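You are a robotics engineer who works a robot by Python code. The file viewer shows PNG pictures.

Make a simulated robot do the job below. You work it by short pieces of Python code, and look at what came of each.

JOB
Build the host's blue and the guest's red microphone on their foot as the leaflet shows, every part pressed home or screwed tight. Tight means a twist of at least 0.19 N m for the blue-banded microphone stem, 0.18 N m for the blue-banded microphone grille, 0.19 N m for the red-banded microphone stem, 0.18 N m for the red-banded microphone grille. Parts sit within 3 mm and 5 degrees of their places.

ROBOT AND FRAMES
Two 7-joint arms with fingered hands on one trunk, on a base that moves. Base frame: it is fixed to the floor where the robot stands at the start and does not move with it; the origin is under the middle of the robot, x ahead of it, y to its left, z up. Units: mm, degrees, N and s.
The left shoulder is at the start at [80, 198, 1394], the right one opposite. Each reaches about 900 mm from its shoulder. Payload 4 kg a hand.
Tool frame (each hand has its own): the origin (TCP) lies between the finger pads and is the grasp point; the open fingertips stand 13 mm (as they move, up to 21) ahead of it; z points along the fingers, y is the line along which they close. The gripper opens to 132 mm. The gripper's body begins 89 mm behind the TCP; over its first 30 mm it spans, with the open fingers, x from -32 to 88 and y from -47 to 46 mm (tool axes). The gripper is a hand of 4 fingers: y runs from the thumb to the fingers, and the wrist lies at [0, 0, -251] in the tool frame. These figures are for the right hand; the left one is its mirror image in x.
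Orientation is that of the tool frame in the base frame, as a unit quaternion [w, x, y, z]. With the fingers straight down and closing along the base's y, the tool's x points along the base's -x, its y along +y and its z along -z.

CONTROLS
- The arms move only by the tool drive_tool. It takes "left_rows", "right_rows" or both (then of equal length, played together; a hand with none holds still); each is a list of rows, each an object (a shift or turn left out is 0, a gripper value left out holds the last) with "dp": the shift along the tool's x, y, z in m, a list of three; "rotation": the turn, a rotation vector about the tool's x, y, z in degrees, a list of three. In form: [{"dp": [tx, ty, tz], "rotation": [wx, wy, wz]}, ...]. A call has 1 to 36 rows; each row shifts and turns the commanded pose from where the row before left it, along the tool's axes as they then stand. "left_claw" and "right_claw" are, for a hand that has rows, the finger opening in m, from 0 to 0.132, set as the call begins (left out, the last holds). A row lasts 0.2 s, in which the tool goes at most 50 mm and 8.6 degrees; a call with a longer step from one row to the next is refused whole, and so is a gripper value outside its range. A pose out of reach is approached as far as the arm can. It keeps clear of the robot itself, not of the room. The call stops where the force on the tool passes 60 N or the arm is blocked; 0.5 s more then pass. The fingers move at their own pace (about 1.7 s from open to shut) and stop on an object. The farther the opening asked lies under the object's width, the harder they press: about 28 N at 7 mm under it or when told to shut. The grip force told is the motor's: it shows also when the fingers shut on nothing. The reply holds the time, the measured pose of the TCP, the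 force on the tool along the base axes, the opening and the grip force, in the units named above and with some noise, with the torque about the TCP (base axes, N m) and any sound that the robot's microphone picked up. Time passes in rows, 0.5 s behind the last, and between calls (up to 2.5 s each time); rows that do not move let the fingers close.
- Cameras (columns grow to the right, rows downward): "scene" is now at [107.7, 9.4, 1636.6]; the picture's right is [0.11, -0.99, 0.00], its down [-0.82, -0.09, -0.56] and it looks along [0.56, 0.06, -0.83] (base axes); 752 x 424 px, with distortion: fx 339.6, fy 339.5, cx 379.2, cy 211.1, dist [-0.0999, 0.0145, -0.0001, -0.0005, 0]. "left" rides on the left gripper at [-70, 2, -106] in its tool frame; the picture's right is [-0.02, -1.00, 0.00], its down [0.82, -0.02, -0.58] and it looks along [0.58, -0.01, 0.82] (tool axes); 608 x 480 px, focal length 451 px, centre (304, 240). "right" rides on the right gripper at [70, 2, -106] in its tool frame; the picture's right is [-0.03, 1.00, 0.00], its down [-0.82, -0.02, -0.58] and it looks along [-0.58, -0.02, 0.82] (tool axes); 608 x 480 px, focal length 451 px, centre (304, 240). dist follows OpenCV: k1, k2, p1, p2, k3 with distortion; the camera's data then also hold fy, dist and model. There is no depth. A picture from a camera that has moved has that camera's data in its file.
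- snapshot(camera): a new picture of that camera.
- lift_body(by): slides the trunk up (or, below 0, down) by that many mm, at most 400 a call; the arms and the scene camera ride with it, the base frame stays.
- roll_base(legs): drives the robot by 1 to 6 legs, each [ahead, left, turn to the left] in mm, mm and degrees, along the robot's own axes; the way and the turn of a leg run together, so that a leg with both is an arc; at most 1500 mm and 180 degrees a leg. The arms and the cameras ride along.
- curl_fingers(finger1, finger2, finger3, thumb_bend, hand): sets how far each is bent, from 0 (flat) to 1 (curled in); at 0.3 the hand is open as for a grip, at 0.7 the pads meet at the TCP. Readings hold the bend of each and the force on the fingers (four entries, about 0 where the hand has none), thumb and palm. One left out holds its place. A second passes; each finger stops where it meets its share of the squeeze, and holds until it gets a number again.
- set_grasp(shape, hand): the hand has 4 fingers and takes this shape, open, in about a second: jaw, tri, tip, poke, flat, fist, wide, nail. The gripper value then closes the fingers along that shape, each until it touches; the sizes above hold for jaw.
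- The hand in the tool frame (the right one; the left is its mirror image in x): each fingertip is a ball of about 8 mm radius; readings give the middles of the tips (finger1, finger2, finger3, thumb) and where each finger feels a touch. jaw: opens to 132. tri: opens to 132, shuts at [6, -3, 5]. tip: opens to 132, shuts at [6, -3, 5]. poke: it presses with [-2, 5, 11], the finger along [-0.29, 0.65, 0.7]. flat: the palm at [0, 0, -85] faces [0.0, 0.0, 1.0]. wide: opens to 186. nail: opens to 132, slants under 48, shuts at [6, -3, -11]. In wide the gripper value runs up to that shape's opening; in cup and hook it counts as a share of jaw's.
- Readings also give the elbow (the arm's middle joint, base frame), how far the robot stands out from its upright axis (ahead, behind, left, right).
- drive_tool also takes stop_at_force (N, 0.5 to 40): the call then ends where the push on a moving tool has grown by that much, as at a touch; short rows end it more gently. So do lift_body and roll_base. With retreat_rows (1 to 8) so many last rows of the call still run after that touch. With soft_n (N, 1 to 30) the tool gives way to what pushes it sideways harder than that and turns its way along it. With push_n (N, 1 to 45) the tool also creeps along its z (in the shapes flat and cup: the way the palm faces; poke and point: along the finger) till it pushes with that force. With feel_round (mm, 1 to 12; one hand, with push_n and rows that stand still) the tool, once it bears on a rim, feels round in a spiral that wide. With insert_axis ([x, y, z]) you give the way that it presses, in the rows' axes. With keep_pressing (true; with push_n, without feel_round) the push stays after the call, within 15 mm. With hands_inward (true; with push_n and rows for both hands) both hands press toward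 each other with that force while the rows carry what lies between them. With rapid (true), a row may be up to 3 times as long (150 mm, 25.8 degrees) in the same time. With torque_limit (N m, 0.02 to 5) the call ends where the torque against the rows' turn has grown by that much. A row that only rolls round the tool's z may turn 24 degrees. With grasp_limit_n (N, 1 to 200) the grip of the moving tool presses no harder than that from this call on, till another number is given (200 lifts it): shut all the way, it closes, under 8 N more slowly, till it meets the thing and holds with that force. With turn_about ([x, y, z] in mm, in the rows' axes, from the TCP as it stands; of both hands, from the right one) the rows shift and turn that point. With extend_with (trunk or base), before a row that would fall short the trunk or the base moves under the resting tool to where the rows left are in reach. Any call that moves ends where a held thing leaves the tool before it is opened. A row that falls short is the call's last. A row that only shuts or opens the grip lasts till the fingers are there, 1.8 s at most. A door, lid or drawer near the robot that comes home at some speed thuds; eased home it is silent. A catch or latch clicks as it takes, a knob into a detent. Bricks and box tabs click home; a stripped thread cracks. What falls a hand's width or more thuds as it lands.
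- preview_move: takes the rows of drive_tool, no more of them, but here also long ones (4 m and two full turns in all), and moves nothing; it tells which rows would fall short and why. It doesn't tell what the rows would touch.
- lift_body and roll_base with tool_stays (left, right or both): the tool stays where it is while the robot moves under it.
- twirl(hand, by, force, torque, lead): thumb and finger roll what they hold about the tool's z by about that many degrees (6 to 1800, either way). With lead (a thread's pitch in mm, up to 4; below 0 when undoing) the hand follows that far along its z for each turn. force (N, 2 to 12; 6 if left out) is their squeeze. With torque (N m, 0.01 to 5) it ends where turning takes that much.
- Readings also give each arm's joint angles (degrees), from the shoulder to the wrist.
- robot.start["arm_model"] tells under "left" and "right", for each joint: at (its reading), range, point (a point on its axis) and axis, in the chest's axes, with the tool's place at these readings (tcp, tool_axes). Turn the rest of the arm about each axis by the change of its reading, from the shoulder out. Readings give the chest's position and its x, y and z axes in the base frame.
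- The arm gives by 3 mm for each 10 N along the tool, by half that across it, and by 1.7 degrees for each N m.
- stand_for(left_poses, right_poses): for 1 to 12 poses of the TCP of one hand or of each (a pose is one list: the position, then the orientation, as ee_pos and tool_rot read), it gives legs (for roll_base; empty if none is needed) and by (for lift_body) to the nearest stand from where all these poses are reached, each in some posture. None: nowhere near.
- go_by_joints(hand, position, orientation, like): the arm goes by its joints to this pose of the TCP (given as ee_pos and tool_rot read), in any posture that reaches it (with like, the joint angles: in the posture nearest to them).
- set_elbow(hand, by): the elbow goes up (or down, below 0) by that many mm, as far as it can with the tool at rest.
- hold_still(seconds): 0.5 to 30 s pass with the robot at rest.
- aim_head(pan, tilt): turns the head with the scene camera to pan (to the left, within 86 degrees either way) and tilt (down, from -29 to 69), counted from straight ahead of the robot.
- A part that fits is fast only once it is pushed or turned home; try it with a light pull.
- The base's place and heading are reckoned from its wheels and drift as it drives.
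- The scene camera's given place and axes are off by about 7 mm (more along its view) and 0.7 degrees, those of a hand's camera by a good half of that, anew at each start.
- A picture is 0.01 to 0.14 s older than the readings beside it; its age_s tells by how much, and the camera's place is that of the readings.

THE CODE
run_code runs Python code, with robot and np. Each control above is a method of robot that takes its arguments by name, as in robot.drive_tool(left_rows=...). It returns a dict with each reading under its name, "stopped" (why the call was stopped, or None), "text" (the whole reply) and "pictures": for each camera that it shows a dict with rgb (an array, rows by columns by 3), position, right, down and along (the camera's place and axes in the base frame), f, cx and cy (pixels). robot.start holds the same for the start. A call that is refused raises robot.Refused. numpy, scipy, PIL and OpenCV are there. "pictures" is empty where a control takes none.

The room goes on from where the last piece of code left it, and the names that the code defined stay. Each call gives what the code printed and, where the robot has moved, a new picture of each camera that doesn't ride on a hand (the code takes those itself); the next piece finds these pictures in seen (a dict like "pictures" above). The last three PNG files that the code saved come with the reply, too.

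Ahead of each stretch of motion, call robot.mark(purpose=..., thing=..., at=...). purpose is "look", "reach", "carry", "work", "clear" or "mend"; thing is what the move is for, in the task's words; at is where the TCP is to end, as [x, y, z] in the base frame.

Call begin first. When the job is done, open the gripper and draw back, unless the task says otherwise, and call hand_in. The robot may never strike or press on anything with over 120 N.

Request:
begin()

```text
The code runs in /workdir/runs/start0.
t: 0.0
left_ee_pos: [407.4, 338.6, 1006.8]
left_tool_rot: [0.0, 0.0, 1.0, 0.001]
left_ft_force: [1.2, -0.6, 0.5]
left_wrist_torque: [-0.04, 0.01, 0.01]
left_width: 131.9
left_grasp_force: 0.1
left_shape: jaw
left_bend: [0.3, 0.3, 0.3, 0.3]
left_finger forces: [0.1, 0.0, 0.1, 0.1, 0.1, 0.1]
left_fingertips: [[-18.1, 72.9, 4.7], [17.8, 73.4, 4.5], [17.6, -74.6, 5.1], [-18.0, -74.5, 5.2]]
left_joint angles: [23.4, -31.5, 80.0, 65.9, 63.1, -151.6, 129.7]
left_elbow: [137.1, 223.5, 1166.8]
right_ee_pos: [383.3, -58.5, 1046.0]
right_tool_rot: [-0.001, 0.0, 1.0, 0.0]
right_ft_force: [-0.8, 0.6, 0.4]
right_wrist_torque: [0.01, -0.02, 0.01]
right_width: 132.0
right_grasp_force: 0.1
right_shape: jaw
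right_bend: [0.3, 0.3, 0.3, 0.3]
right_finger forces: [0.0, 0.0, 0.1, 0.0, 0.0, 0.1]
right_fingertips: [[17.7, 73.8, 5.1], [-17.8, 74.4, 5.0], [-18.2, -74.0, 4.5], [17.4, -74.5, 5.5]]
right_joint angles: [-24.6, -39.6, 90.6, 67.0, 106.0, 163.7, 40.6]
right_elbow: [122.5, -176.5, 1187.7]
trunk travel left (down, up): [-803.0, 37.0]
robot x, y, heading: [4.3, 3.0, -0.0]
stands out: [502.0, 275.0, 423.0, 316.0]
chest position: [1.6, -0.2, 1394.1]
chest axes: [[1.0, 0.0, -0.0013], [0.0, 1.0, -0.0005], [0.0013, 0.0005, 1.0]]
head pan, tilt: [6.5, 55.6]
at 0 s; pictures: scene
```

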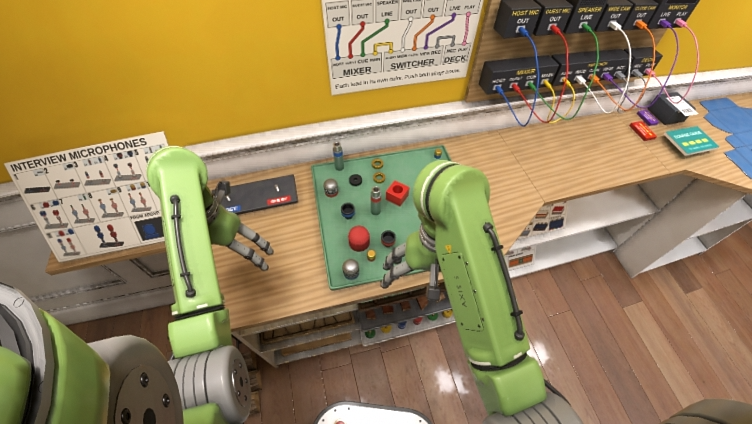

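```python
from PIL import Image
import cv2, json
print(robot.start.keys())
print(robot.start['arm_model'])
def save(p,name,scale=1,crop=None):
    im=Image.fromarray(p['rgb'])
    if crop: im=im.crop(crop)
    if scale!=1: im=im.resize((int(im.width*scale),int(im.height*scale)),Image.LANCZOS)
    im.save(name)
S=robot.snapshot(camera='scene');print(S.keys()); print(S['text'])
s0=S['pictures']['scene']
print({k:v for k,v in s0.items() if k!='rgb'})
L=robot.snapshot(camera='left')['pictures']['left'];R=robot.snapshot(camera='right')['pictures']['right']
save(s0,'s.png',2.5);save(L,'l.png',2);save(R,'r.png',2)
```

```text
dict_keys(['stopped', 'text', 't', 'left_ee_pos', 'left_tool_rot', 'left_ft_force', 'left_wrist_torque', 'left_width', 'left_grasp_force', 'left_shape', 'left_bend', 'left_finger forces', 'left_fingertips', 'left_joint angles', 'left_elbow', 'right_ee_pos', 'right_tool_rot', 'right_ft_force', 'right_wrist_torque', 'right_width', 'right_grasp_force', 'right_shape', 'right_bend', 'right_finger forces', 'right_fingertips', 'right_joint angles', 'right_elbow', 'trunk travel left (down, up)', 'robot x, y, heading', 'stands out', 'chest position', 'chest axes', 'head pan, tilt', 'pictures', 'arm_model'])
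{'left': {'at': [23.39, -31.53, 79.95, 65.89, 63.12, -151.63, 129.73], 'range': [[-107.0, 107.0], [-66.0, 124.0], [-26.0, 95.0], [2.0, 147.0], [-164.0, 164.0], [-164.0, 164.0], [-172.0, 172.0]], 'point': [[78.1, 196.8, 100.4], [78.2, 196.8, 0.3], [-2.2, 162.0, -142.9], [135.1, 221.4, -227.2], [230.4, 262.6, -219.7], [403.8, 337.7, -134.0], [404.0, 337.9, -204.0]], 'axis': [[-0.0013, -0.0005, 1.0], [0.397, -0.9178, 0.0], [0.397, -0.9178, 0.0], [0.397, -0.9178, 0.0], [-0.8359, -0.3616, -0.4129], [-0.5553, -0.6669, 0.4969], [-0.0029, -0.0025, 1.0]], 'slides': [False, False, False, False, False, False, False], 'tcp': [404.6, 338.3, -385.4], 'tool_axes': [[-1.0, 0.0006, -0.0029], [0.0006, 1.0, 0.0025], [0.0029, 0.0025, -1.0]]}, 'right': {'at': [-24.56, -39.57, 90.61, 66.98, 106.0, 163.67, 40.56], 'range': [[-107.0, 107.0], [-66.0, 124.0], [-26.0, 95.0], [2.0, 147.0], [-164.0, 164.0], [-164.0, 164.0], [-172.0, 172.0]], 'point': [[78.1, -198.3, 100.2], [78.2, -198.3, 0.1], [-19.0, -242.6, -129.5], [120.5, -178.9, -206.8], [214.3, -136.1, -192.6], [380.8, -60.0, -94.9], [380.9, -60.0, -164.9]], 'axis': [[0.0013, 0.0005, -1.0], [0.4156, -0.9095, 0.0001], [0.4156, -0.9095, 0.0001], [0.4156, -0.9095, 0.0001], [0.8023, 0.3667, 0.471], [0.6587, 0.5634, -0.4987], [0.0017, 0.0006, -1.0]], 'slides': [False, False, False, False, False, False, False], 'tcp': [381.2, -59.9, -346.3], 'tool_axes': [[-1.0, 0.0001, -0.0017], [0.0001, 1.0, 0.0005], [0.0017, 0.0006, -1.0]]}}
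dict_keys(['stopped', 'text', 'taken', 'pictures'])
taken
{'position': array([ 107.7,    9.4, 1636.6]), 'right': array([ 1.126e-01, -9.936e-01,  4.000e-04]), 'down': array([-0.8207, -0.0932, -0.5636]), 'along': array([ 0.5601,  0.0632, -0.826 ]), 'f': 339.6, 'cx': 379.2, 'cy': 211.1, 'fy': 339.5, 'dist': array([-0.0999,  0.0145, -0.0001, -0.0005,  0.    ]), 'model': 'radial', 'age_s': 0.048}
at 0 s; pictures: s.png, l.png, r.png
```

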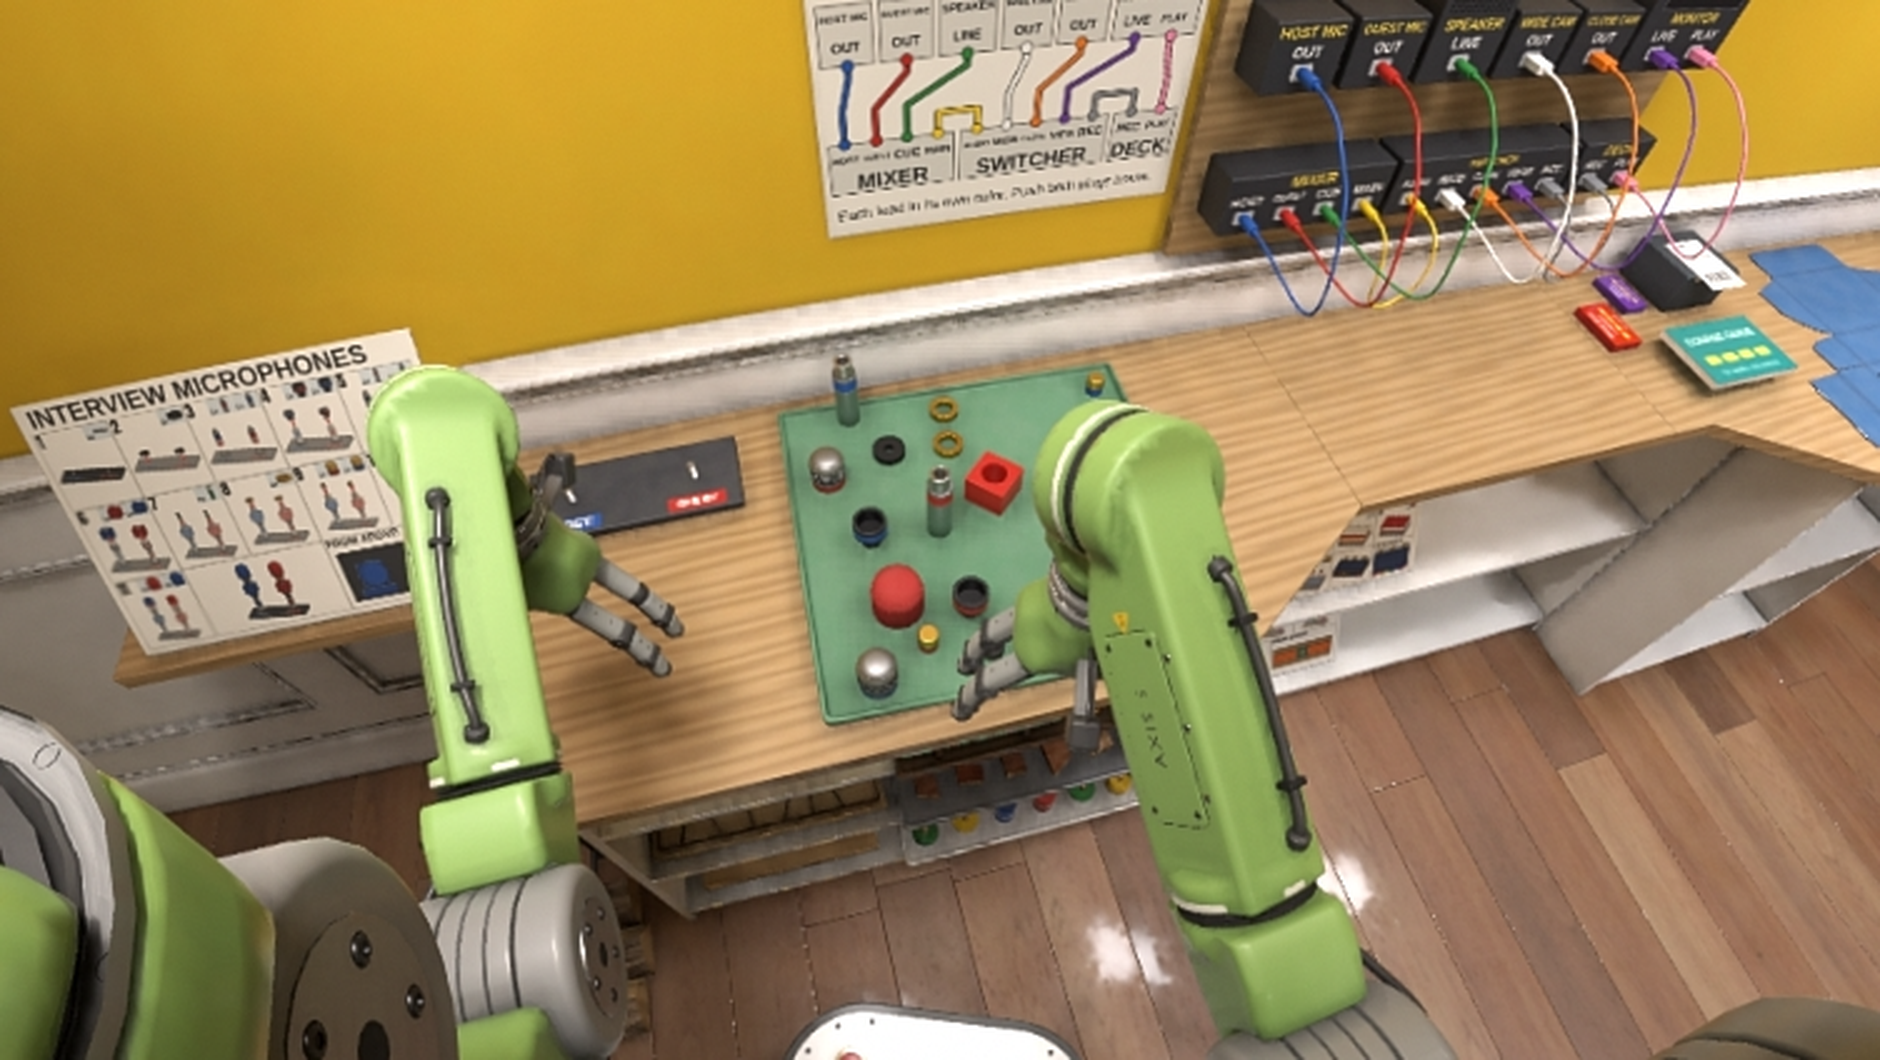

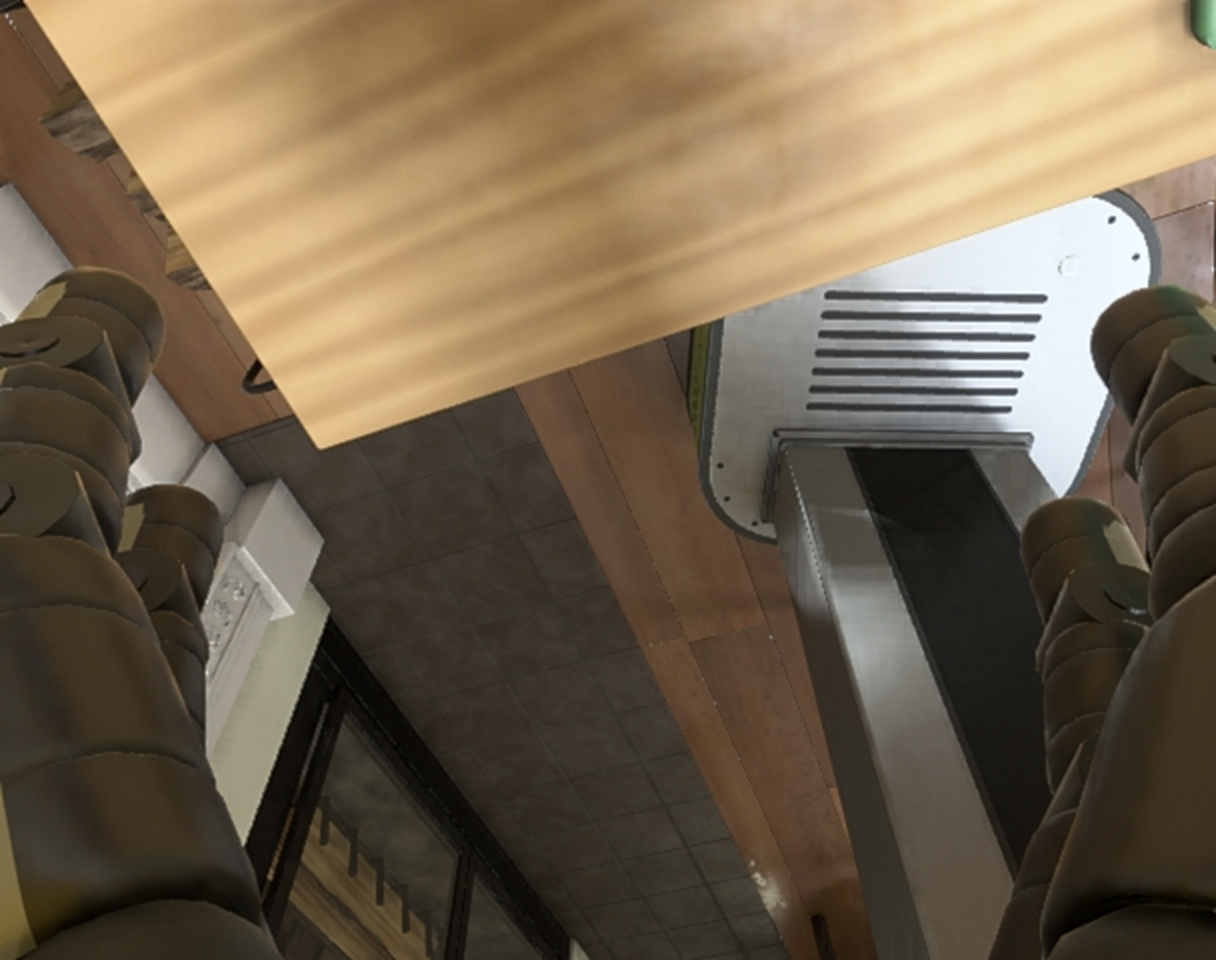

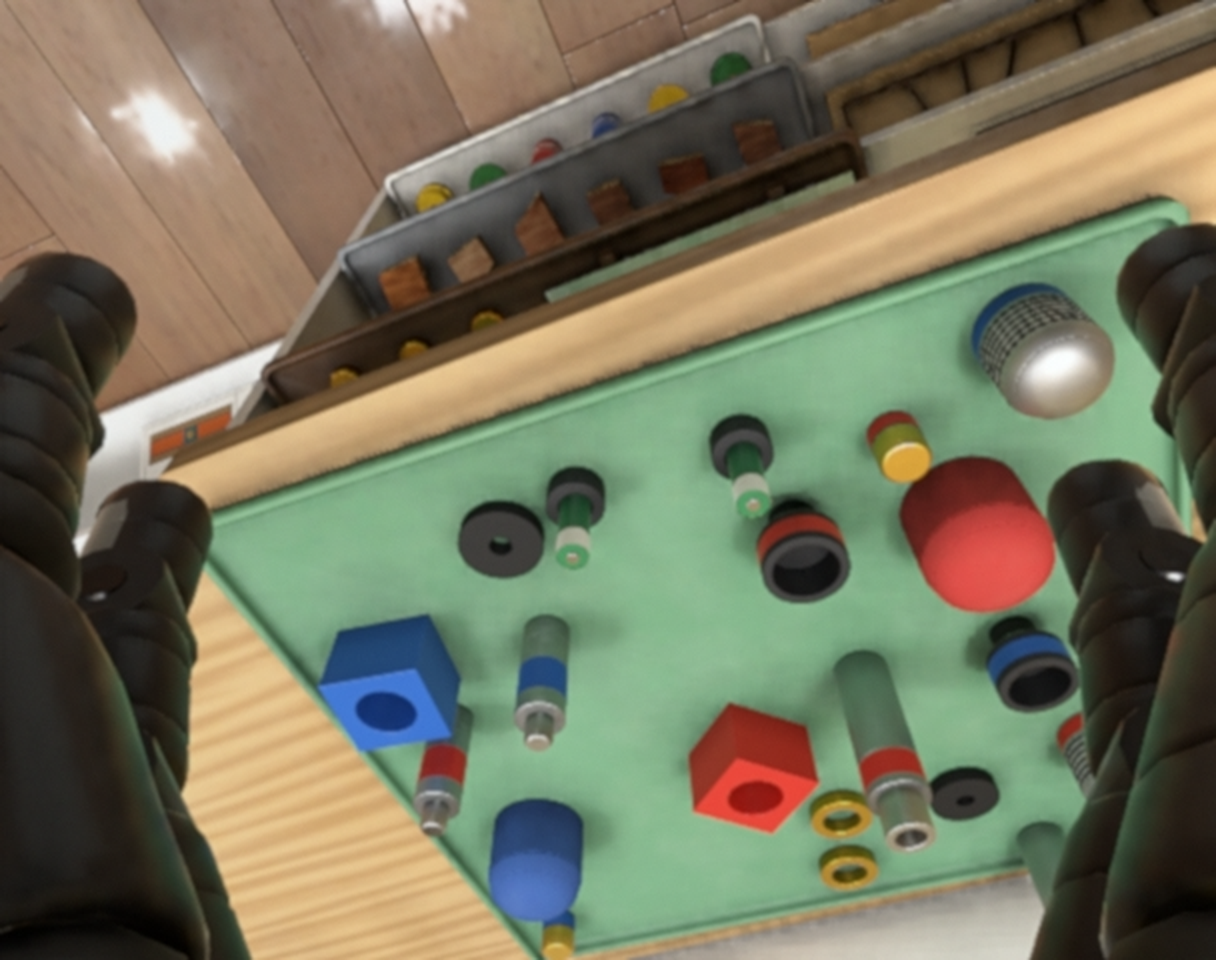

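```python
def avg(cam,n=6):
    ps=[robot.snapshot(camera=cam)['pictures'][cam] for i in range(n)]
    p=dict(ps[-1]); p['rgb']=np.clip(np.mean([q['rgb'].astype(float) for q in ps],0)+.5,0,255).astype(np.uint8)
    return p
s0=avg('scene',8)
save(s0,'a.png',8,(0,125,190,270))
save(s0,'b.png',7,(200,130,460,300))
```

```text
at 0 s; pictures: a.png, b.png
```

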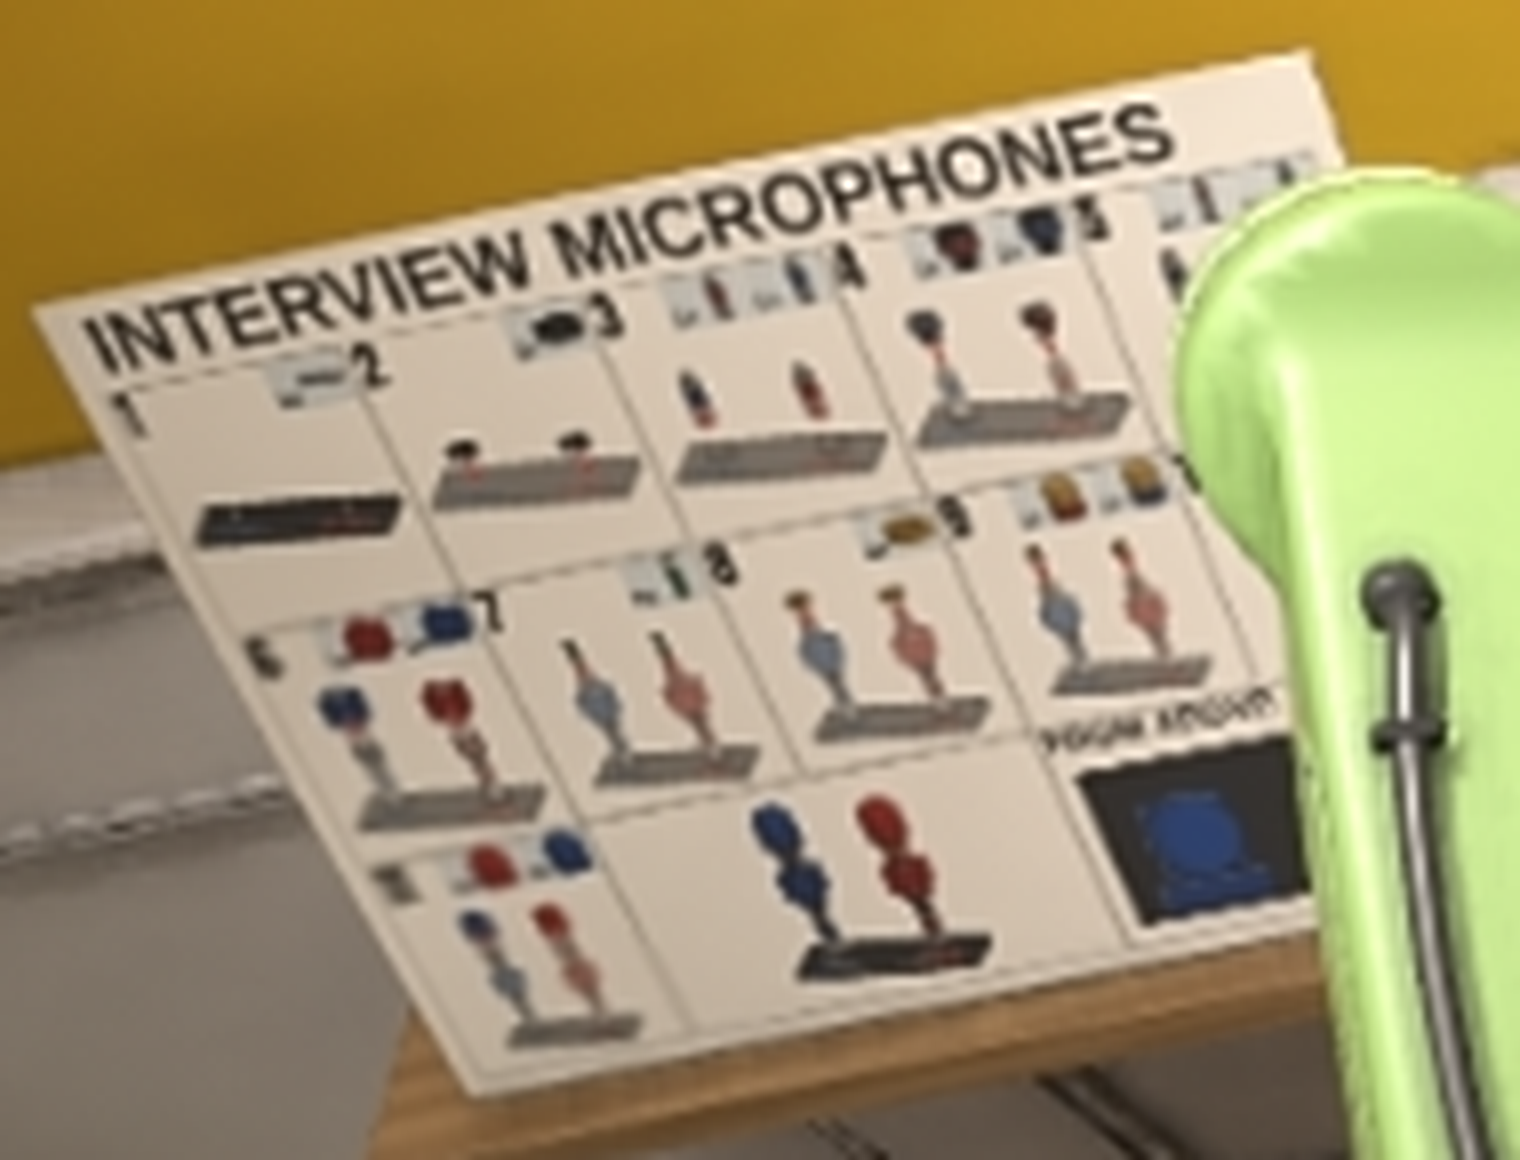

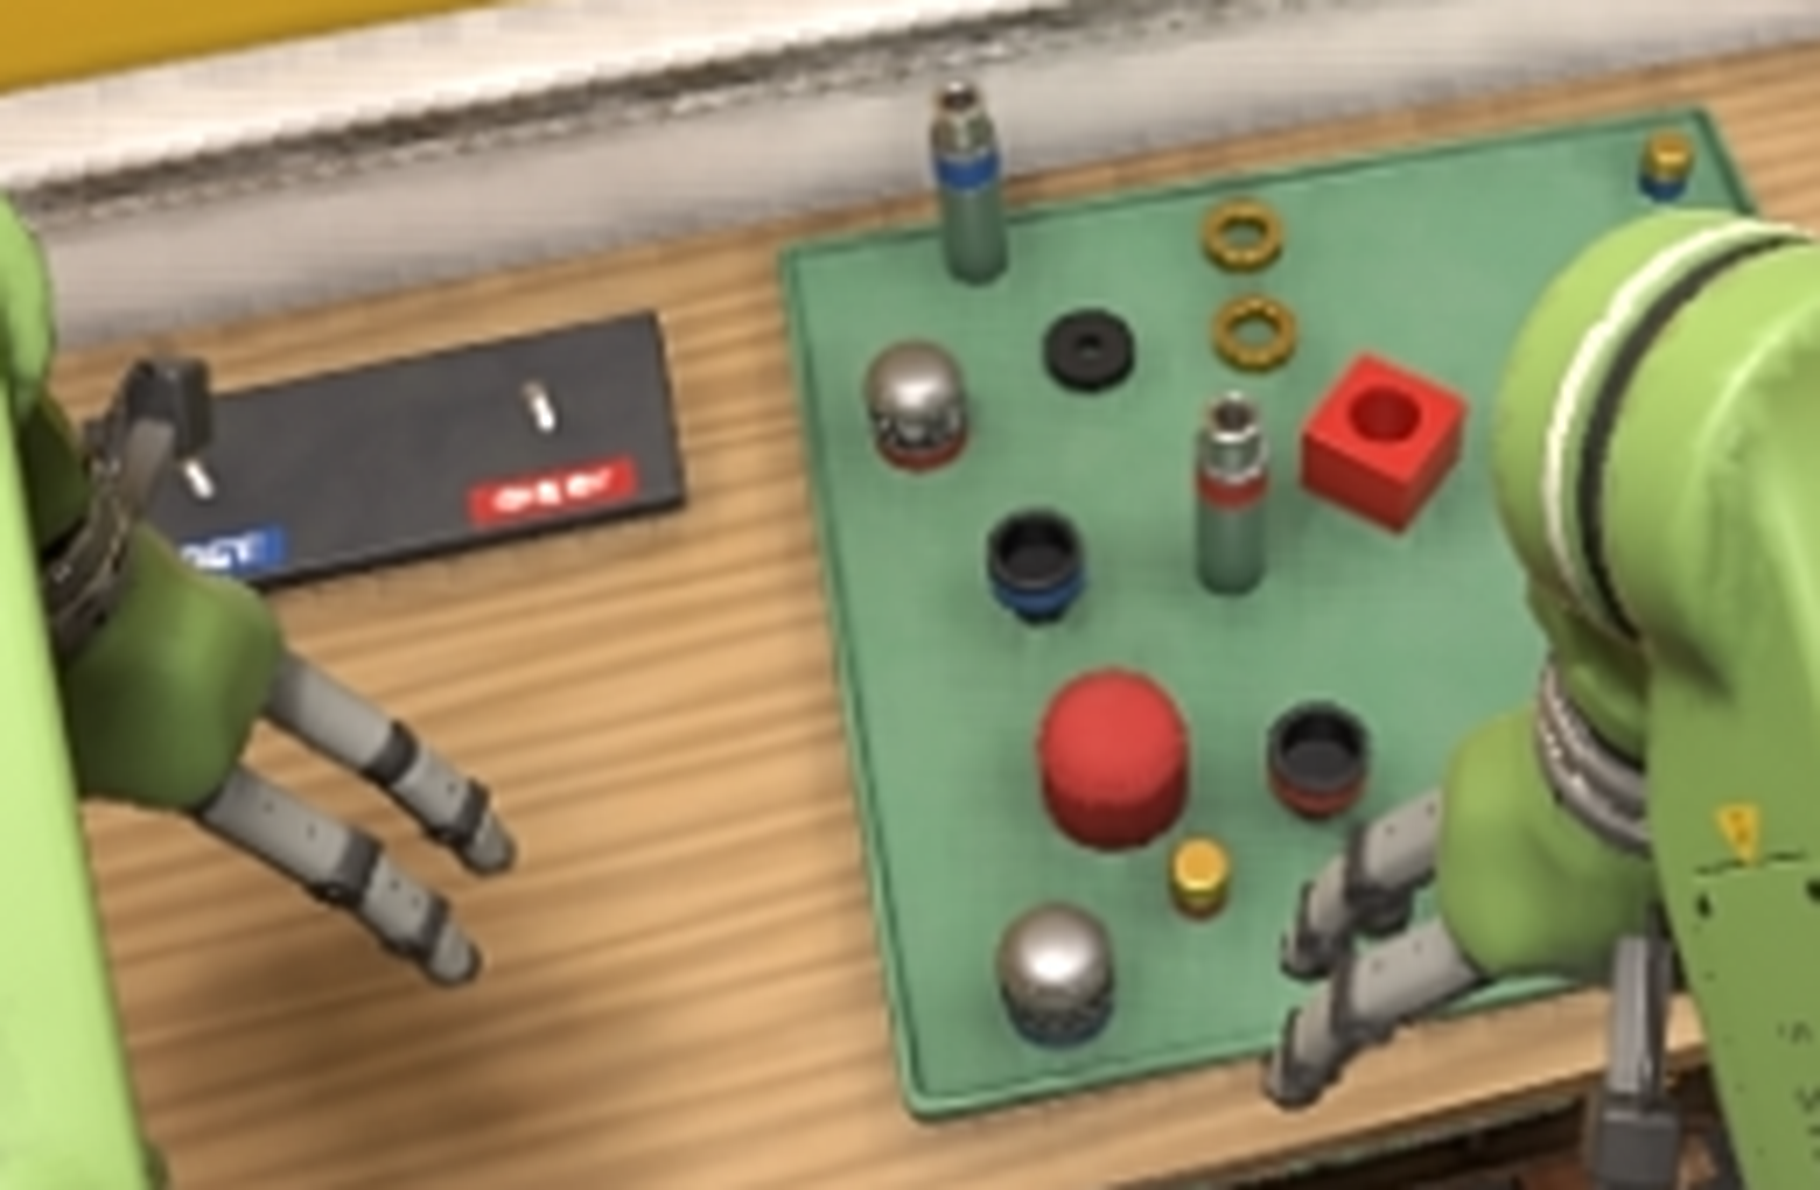

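```python
from scipy.spatial.transform import Rotation as Rot
np.set_printoptions(precision=2,suppress=True,linewidth=160)
def ray(p,u,v):
    if 'dist' in p and p.get('dist') is not None and np.any(p['dist']):
        K=np.array([[p['f'],0,p['cx']],[0,p.get('fy',p['f']),p['cy']],[0,0,1.]])
        x,y=cv2.undistortPointsIter(np.array([[[u,v]]],float),K,np.array(p['dist'],float),None,None,(3,50,1e-9))[0,0]
    else: x=(u-p['cx'])/p['f'];y=(v-p['cy'])/p['f']
    d=x*np.array(p['right'])+y*np.array(p['down'])+np.array(p['along'])
    return np.array(p['position'],float),d/np.linalg.norm(d)
def proj(p,P):
    d=np.atleast_2d(np.array(P,float))-np.array(p['position'])
    z=d@np.array(p['along']);x=d@np.array(p['right'])/z;y=d@np.array(p['down'])/z
    if 'dist' in p and p.get('dist') is not None and np.any(p['dist']):
        k1,k2,p1,p2,k3=p['dist'];r2=x*x+y*y;f=1+k1*r2+k2*r2*r2+k3*r2**3
        x,y=x*f+2*p1*x*y+p2*(r2+2*x*x),y*f+p1*(r2+2*y*y)+2*p2*x*y
    o=np.stack([p['f']*x+p['cx'],p.get('fy',p['f'])*y+p['cy']],1)
    return o[0] if np.ndim(P)==1 else o
def onz(p,u,v,z):
    o,d=ray(p,u,v);return o+d*(z-o[2])/d[2]
def tri(*obs):
    A=np.zeros((3,3));b=np.zeros(3);rs=[ray(*o) for o in obs]
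    for o,d in rs:
        M=np.eye(3)-np.outer(d,d);A+=M;b+=M@o
    P=np.linalg.solve(A,b)
    return P,[float(np.linalg.norm((np.eye(3)-np.outer(d,d))@(P-o))) for o,d in rs]
R0=avg('right',6)
print({k:v for k,v in R0.items() if k!='rgb'})
B=lambda x,y:(200+x/7,130+y/7)
for n,s,r in [('redcube',(1385,413),(756,797)),('ring1',(1255,332),(841,812)),('ring2',(1243,234),(848,865)),('washer',(1089,346),(965,798)),('redcaps',(1199,862),(905,460)),('redcup',(1319,746),(805,567)),('bluecup',(1036,548),(1037,682)),('redbody',(1233,411),(910,835)),('matcorner',(915,1110),(1175,207)),('bluecaps',(1668,150),(558,945))]:
    print(n,tri((s0,*B(*s)),(R0,r[0]/2,r[1]/2)))
save(R0,'r.png',4,(130,120,608,480))
```

```text
{'position': array([ 315.4,  -56.9, 1152.4]), 'right': array([ 0.02,  1.  , -0.  ]), 'down': array([ 0.82, -0.02,  0.58]), 'along': array([ 0.58, -0.02, -0.82]), 'f': 450.8, 'cx': 304.0, 'cy': 240.0, 'age_s': 0.036}
redcube (array([717.93,  16.51, 864.38]), [7.8565530526793195, 7.856553052679238])
ring1 (array([791.4 ,  78.45, 822.49]), [8.569278494189515, 8.569278494189529])
ring2 (array([850.04,  90.56, 821.22]), [8.568067074079572, 8.56806707407969])
washer (array([779.03, 151.09, 820.64]), [9.881323452119437, 9.881323452119455])
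redcaps (array([534.3 ,  73.47, 817.03]), [9.879155629238255, 9.879155629238067])
redcup (array([568.23,  28.79, 852.01]), [9.519252306979888, 9.519252306979915])
bluecup (array([656.76, 154.69, 839.18]), [9.51715620968975, 9.517156209689933])
redbody (array([675.05,  74.7 , 913.88]), [7.977653855716147, 7.977653855716285])
matcorner (array([438.08, 177.24, 773.35]), [8.858727462442573, 8.858727462442607])
bluecaps (array([890.76, -98.03, 852.57]), [5.576982602258106, 5.576982602258111])
at 0 s; pictures: r.png
```

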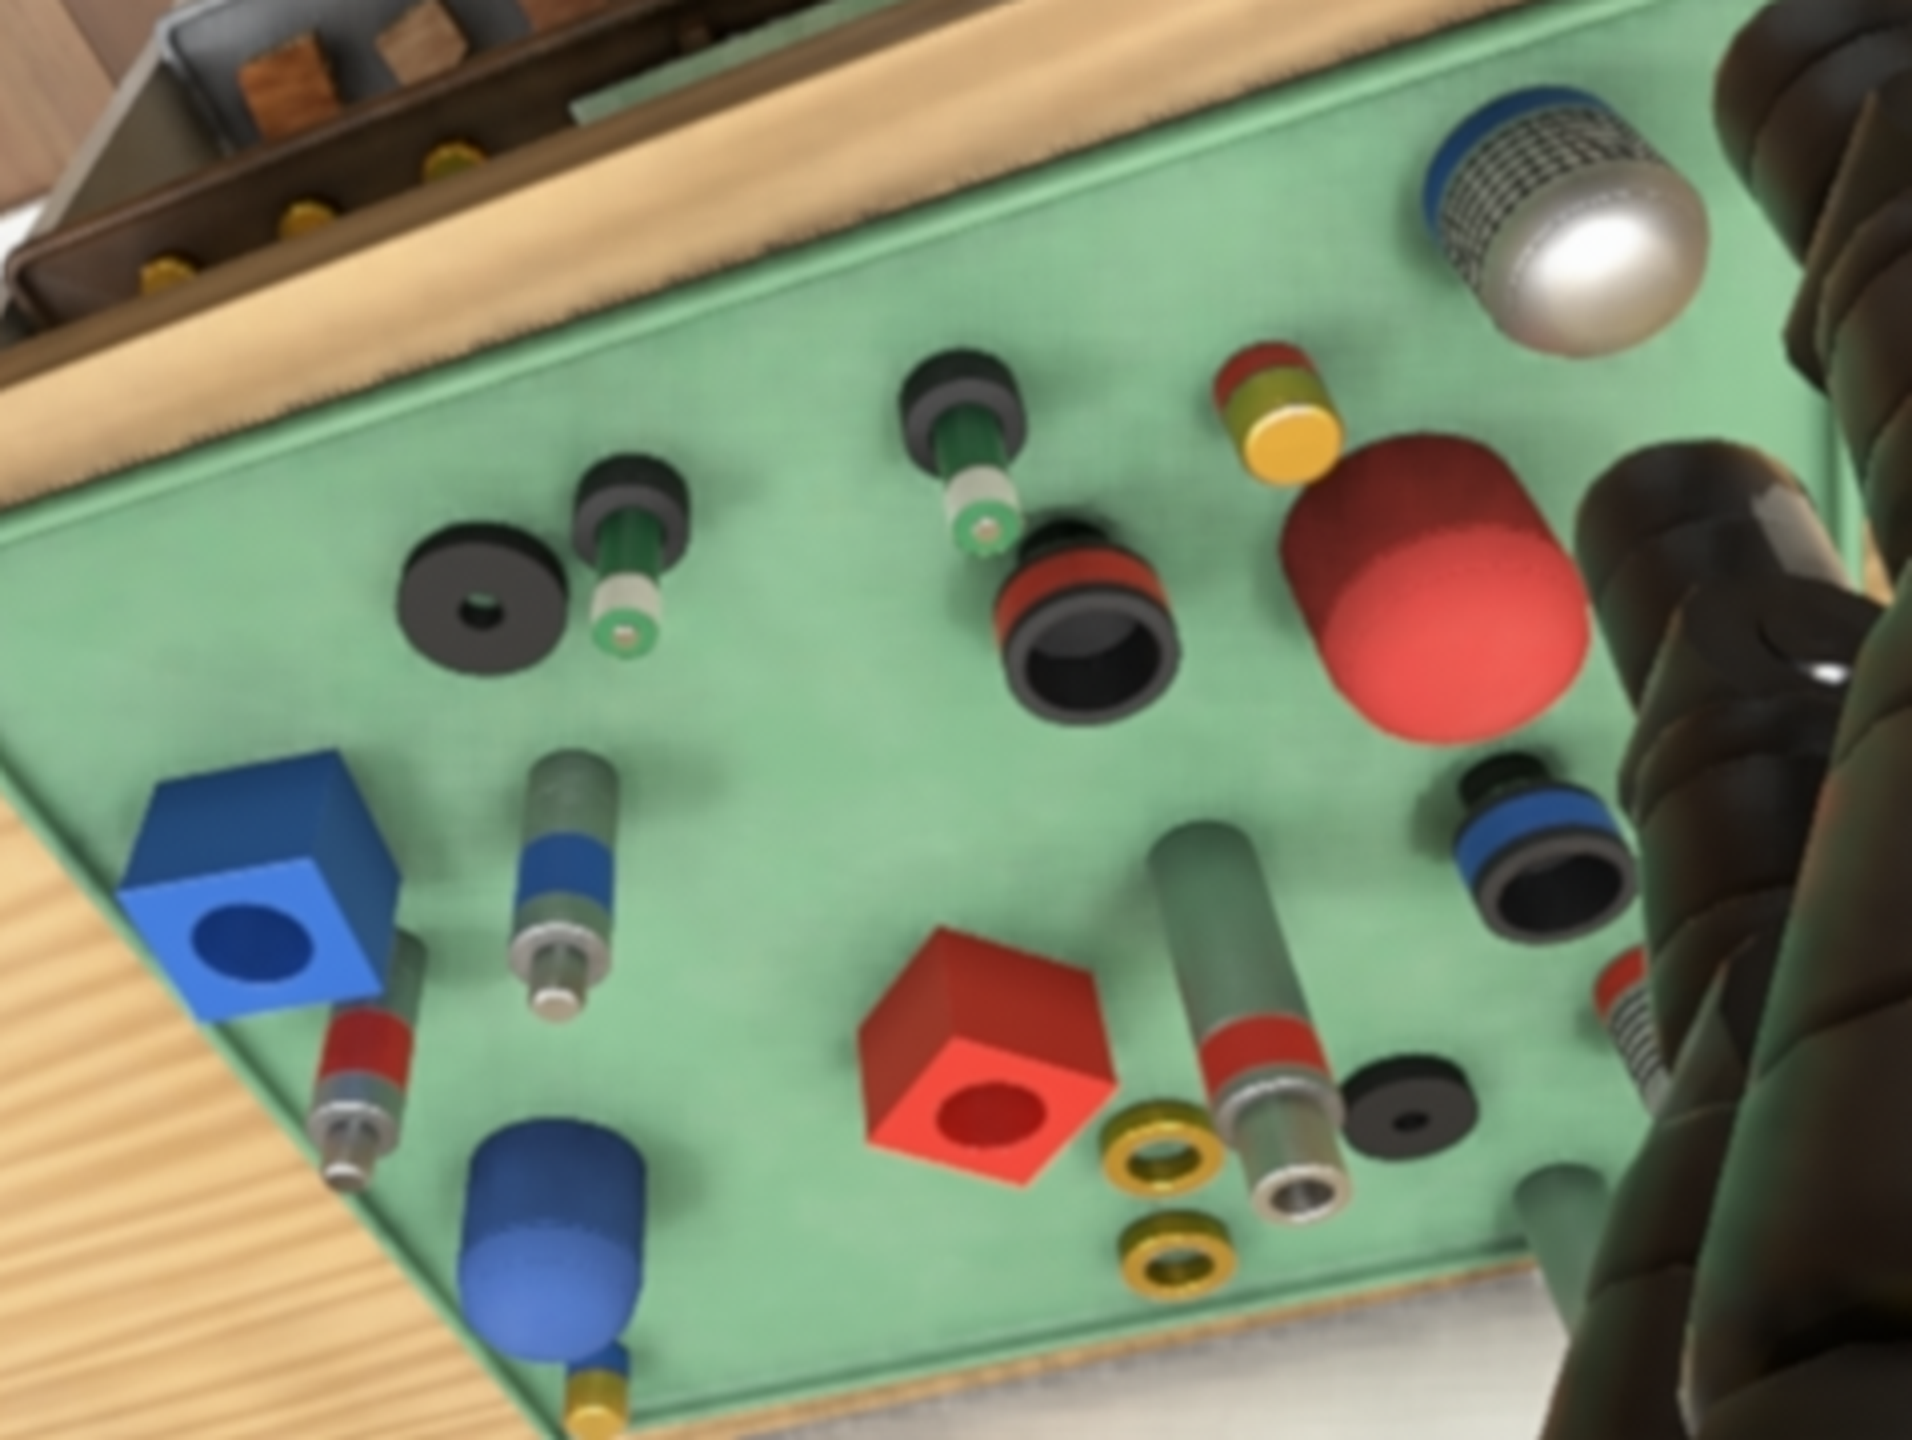

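```python
L0=avg('left',4)
print({k:v for k,v in L0.items() if k!='rgb'})
for z in (780,820,860):
    print('z',z)
    for n,s in [('matFL',(915,1110)),('matBL',(785,252)),('matBR',(1703,108)),('footBR',(655,312)),('footFR',(686,497)),('studR',(545,430)),('studL',(207,497))]:
        print(' ',n,onz(s0,*B(*s),z))
    print('  matFL R',onz(R0,1175/2,207/2,z),'matFR R',onz(R0,210/2,520/2,z),'matBR R',onz(R0,130+575/4,120+1436/4,z))
    print('  matFL L',onz(L0,1200/2,40/2,z),'table corner L',onz(L0,160,223.5,z),onz(L0,608,78,z),onz(L0,12,0,z))
    A=lambda x,y:(x/8,125+y/8)
    print('  leaflet BL',onz(s0,*A(478,1095),z),'B',onz(s0,*A(1310,930),z))
for z in (1000,1100,1200): print(z,onz(s0,*A(32,308),z),onz(s0,*A(1308,50),z))
print(tri((s0,*B(915,1110)),(R0,1175/2,207/2),(L0,1205/2,35/2)))
```

```text
{'position': array([ 476.5,  340.8, 1113.3]), 'right': array([ 0.03, -1.  , -0.  ]), 'down': array([-0.82, -0.02,  0.58]), 'along': array([-0.58, -0.01, -0.82]), 'f': 450.8, 'cx': 304.0, 'cy': 240.0, 'age_s': 0.025}
z 780
  matFL [426.17 174.9  780.  ]
  matBL [846.29 320.74 780.  ]
  matBR [ 994.65 -119.3   780.  ]
  footBR [802.42 374.   780.  ]
  footFR [697.91 332.11 780.  ]
  studR [727.79 406.6  780.  ]
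  studL [673.48 551.75 780.  ]
  matFL R [445.13 175.51 780.  ] matFR R [ 599.29 -272.51  780.  ] matBR R [1051.24 -124.64  780.  ]
  matFL L [427.19 140.82 780.  ] table corner L [255.31 462.92 780.  ] [389.61 119.66 780.  ] [429.27 532.36 780.  ]
  leaflet BL [ 395.16 1011.75  780.  ] B [507.09 703.33 780.  ]
z 820
  matFL [411.3  167.17 820.  ]
  matBL [811.8 306.2 820. ]
  matBR [ 953.23 -113.29  820.  ]
  footBR [769.98 356.98 820.  ]
  footFR [670.35 317.04 820.  ]
  studR [698.83 388.05 820.  ]
  studL [647.06 526.42 820.  ]
  matFL R [431.19 150.55 820.  ] matFR R [ 568.79 -249.35  820.  ] matBR R [ 972.2  -117.36  820.  ]
  matFL L [433.11 164.82 820.  ] table corner L [281.86 448.26 820.  ] [400.04 146.2  820.  ] [434.94 509.37 820.  ]
  leaflet BL [381.74 964.94 820.  ] B [488.44 670.93 820.  ]
z 860
  matFL [396.43 159.44 860.  ]
  matBL [777.31 291.67 860.  ]
  matBR [ 911.81 -107.28  860.  ]
  footBR [737.54 339.95 860.  ]
  footFR [642.79 301.97 860.  ]
  studR [669.88 369.5  860.  ]
  studL [620.64 501.1  860.  ]
  matFL R [417.26 125.59 860.  ] matFR R [ 538.3  -226.19  860.  ] matBR R [ 893.17 -110.09  860.  ]
  matFL L [439.03 188.82 860.  ] table corner L [308.4  433.61 860.  ] [410.47 172.74 860.  ] [440.61 486.38 860.  ]
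  leaflet BL [368.31 918.14 860.  ] B [469.79 638.53 860.  ]
1000 [ 582.51 1156.25 1000.  ] [ 744.38  701.58 1000.  ]
1100 [ 507.93  976.1  1100.  ] [ 644.37  592.85 1100.  ]
1200 [ 433.34  795.95 1200.  ] [ 544.35  484.12 1200.  ]
(array([428.62, 162.04, 806.67]), [14.280024216470702, 7.877154509108083, 6.838383051139435])
at 0 s; pictures: none, as the robot has not moved
```

```python
AM=robot.start['arm_model']
def fk(hand,q):
    m=AM[hand];T=np.eye(4);pts=[]
    for i in range(7):
        a=np.array(m['axis'][i]);a=a/np.linalg.norm(a);p=np.array(m['point'][i])
        pts.append(T[:3,:3]@p+T[:3,3])
        Ri=Rot.from_rotvec(a*np.radians(q[i]-m['at'][i])).as_matrix()
        Ti=np.eye(4);Ti[:3,:3]=Ri;Ti[:3,3]=p-Ri@p
        T=T@Ti
    return T[:3,:3]@np.array(m['tcp'])+T[:3,3], T[:3,:3]@np.array(m['tool_axes']).T, np.array(pts)
from scipy.optimize import minimize,least_squares
m=AM['right'];lo,hi=np.array(m['range']).T
for dz in (100,0,-100,-200,-300,-400):
    best=None
    r=minimize(lambda x:-(fk('right',[0,*x,0,0,0])[2][5][0])+0.5*(fk('right',[0,*x,0,0,0])[2][5][2]-dz)**2,[20,30,30],bounds=list(zip(lo[1:4],hi[1:4])))
    print(dz,r.x,fk('right',[0,*r.x,0,0,0])[2][5])
def q_of(Rm):
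    x,y,z,w=Rot.from_matrix(Rm).as_quat();return [float(w),float(x),float(y),float(z)]
def R_of(q): return Rot.from_quat([q[1],q[2],q[3],q[0]]).as_matrix()
def down(yaw): return Rot.from_euler('z',yaw,degrees=True).as_matrix()@np.diag([-1.,1,-1])
for nm,ps in [('foot',[[699,388,850],[647,526,850],[699,388,1100],[647,526,1100]]),('far',[[850,90,825],[890,-98,830]]),('near',[[534,73,830],[480,130,830]])]:
    for h in ('left','right'):
        try: print(nm,h,robot.stand_for(**{h+'_poses':[p+q_of(down(19)) for p in ps]})['text'])
        except Exception as e: print(e)
```

```text
100 [47.22 30.29 64.69] [ 588.54 -198.35  104.6 ]
0 [ 90.01  73.6  147.  ] [   3.79 -198.29   -0.  ]
-100 [124.    93.33 147.  ] [  74.16 -198.24 -101.37]
-200 [123.66  95.   147.  ] [  79.3  -198.24 -105.47]
-300 [42.76 16.98 13.35] [ 637.25 -198.16 -299.19]
-400 [ 51.82 -12.14  18.86] [ 587.19 -198.11 -399.22]
foot left legs: [[150.0, 75.0, 0.0]]
by: -100.0
foot right legs: [[150.0, 150.0, 0.0], [0.0, 0.0, 60.0]]
by: 0.0
far left legs: [[300.0, -300.0, 0.0]]
by: -300.0
far right legs: [[225.0, -150.0, 0.0], [0.0, 0.0, 60.0]]
by: -200.0
near left legs: []
by: -100.0
near right legs: [[75.0, 0.0, 0.0]]
by: -100.0
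at 0 s; pictures: scene
```

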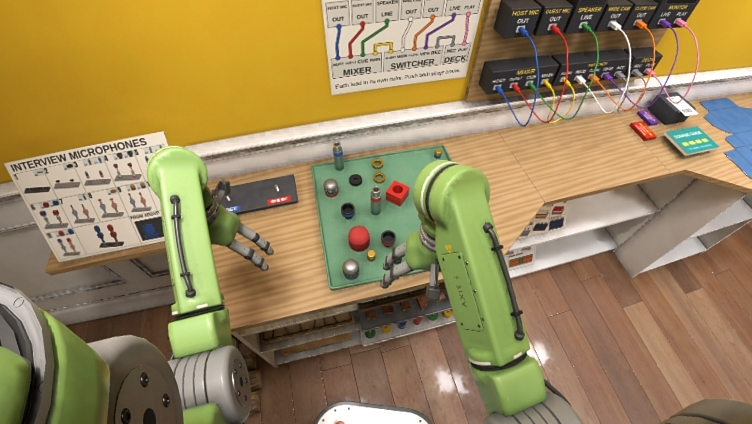

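```python
U=np.array([np.cos(np.radians(19)),np.sin(np.radians(19)),0]);V=np.array([-U[1],U[0],0])
uv=lambda P:np.array([P@U,P@V,P[2]])
for z in (150,250,350): print(z,onz(s0,348,401.5,z),onz(s0,412,410,z),onz(s0,316,422,z),'L',onz(L0,1160/2,250/2,z),onz(L0,700/2,450/2,z))
for n,p in [('cab BL',(690,915)),('cab B',(1130,835)),('cab R',(1290,690)),('cab R2',(1540,630)),('cabR3',(1583,690))]:
    print(n,[uv(onz(s0,p[0]/2.5,p[1]/2.5,z)) for z in (0,100)])
for n,p in [('tab F',(580,822)),('tab F',(900,752)),('tab F2',(1262,632)),('notch',(1360,505)),('notch2',(1712,428)),('back',(620,440)),('back',(1245,325))]:
    print(n,uv(onz(s0,p[0]/2.5,p[1]/2.5,815)))
save(s0,'a.png',5,(200,260,560,424))
save(s0,'b.png',5,(0,100,360,300))
```

```text
150 [202.51 142.68 150.  ] [ 200.03 -109.17  150.  ] [114.71 253.42 150.  ] L [ 123.13 -278.47  150.  ] [-154.77  208.59  150.  ]
250 [196.13 133.71 250.  ] [ 193.82 -101.19  250.  ] [114.24 237.01 250.  ] L [ 159.81 -214.18  250.  ] [-89.24 222.31 250.  ]
350 [189.76 124.75 350.  ] [187.61 -93.22 350.  ] [113.76 220.59 350.  ] L [ 196.5 -149.9  350. ] [-23.7  236.04 350.  ]
cab BL [array([462.93, 374.8 ,   0.  ]), array([441.05, 350.3 , 100.  ])]
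cab B [array([ 430.17, -453.29,    0.  ]), array([ 410.29, -427.2 ,  100.  ])]
cab R [array([ 635.64, -881.68,    0.  ]), array([ 603.21, -829.41,  100.  ])]
cab R2 [array([  630.09, -1518.15,     0.  ]), array([  598.  , -1426.99,   100.  ])]
cabR3 [array([  474.97, -1530.75,     0.  ]), array([  452.36, -1438.81,   100.  ])]
tab F [391.65 275.88 815.  ]
tab F [397.74 -42.48 815.  ]
tab F2 [ 442.23 -454.4   815.  ]
notch [ 575.67 -647.88  815.  ]
notch2 [  584.88 -1233.02   815.  ]
back [876.18 232.67 815.  ]
back [ 903.   -639.52  815.  ]
at 0 s; pictures: a.png, b.png
```

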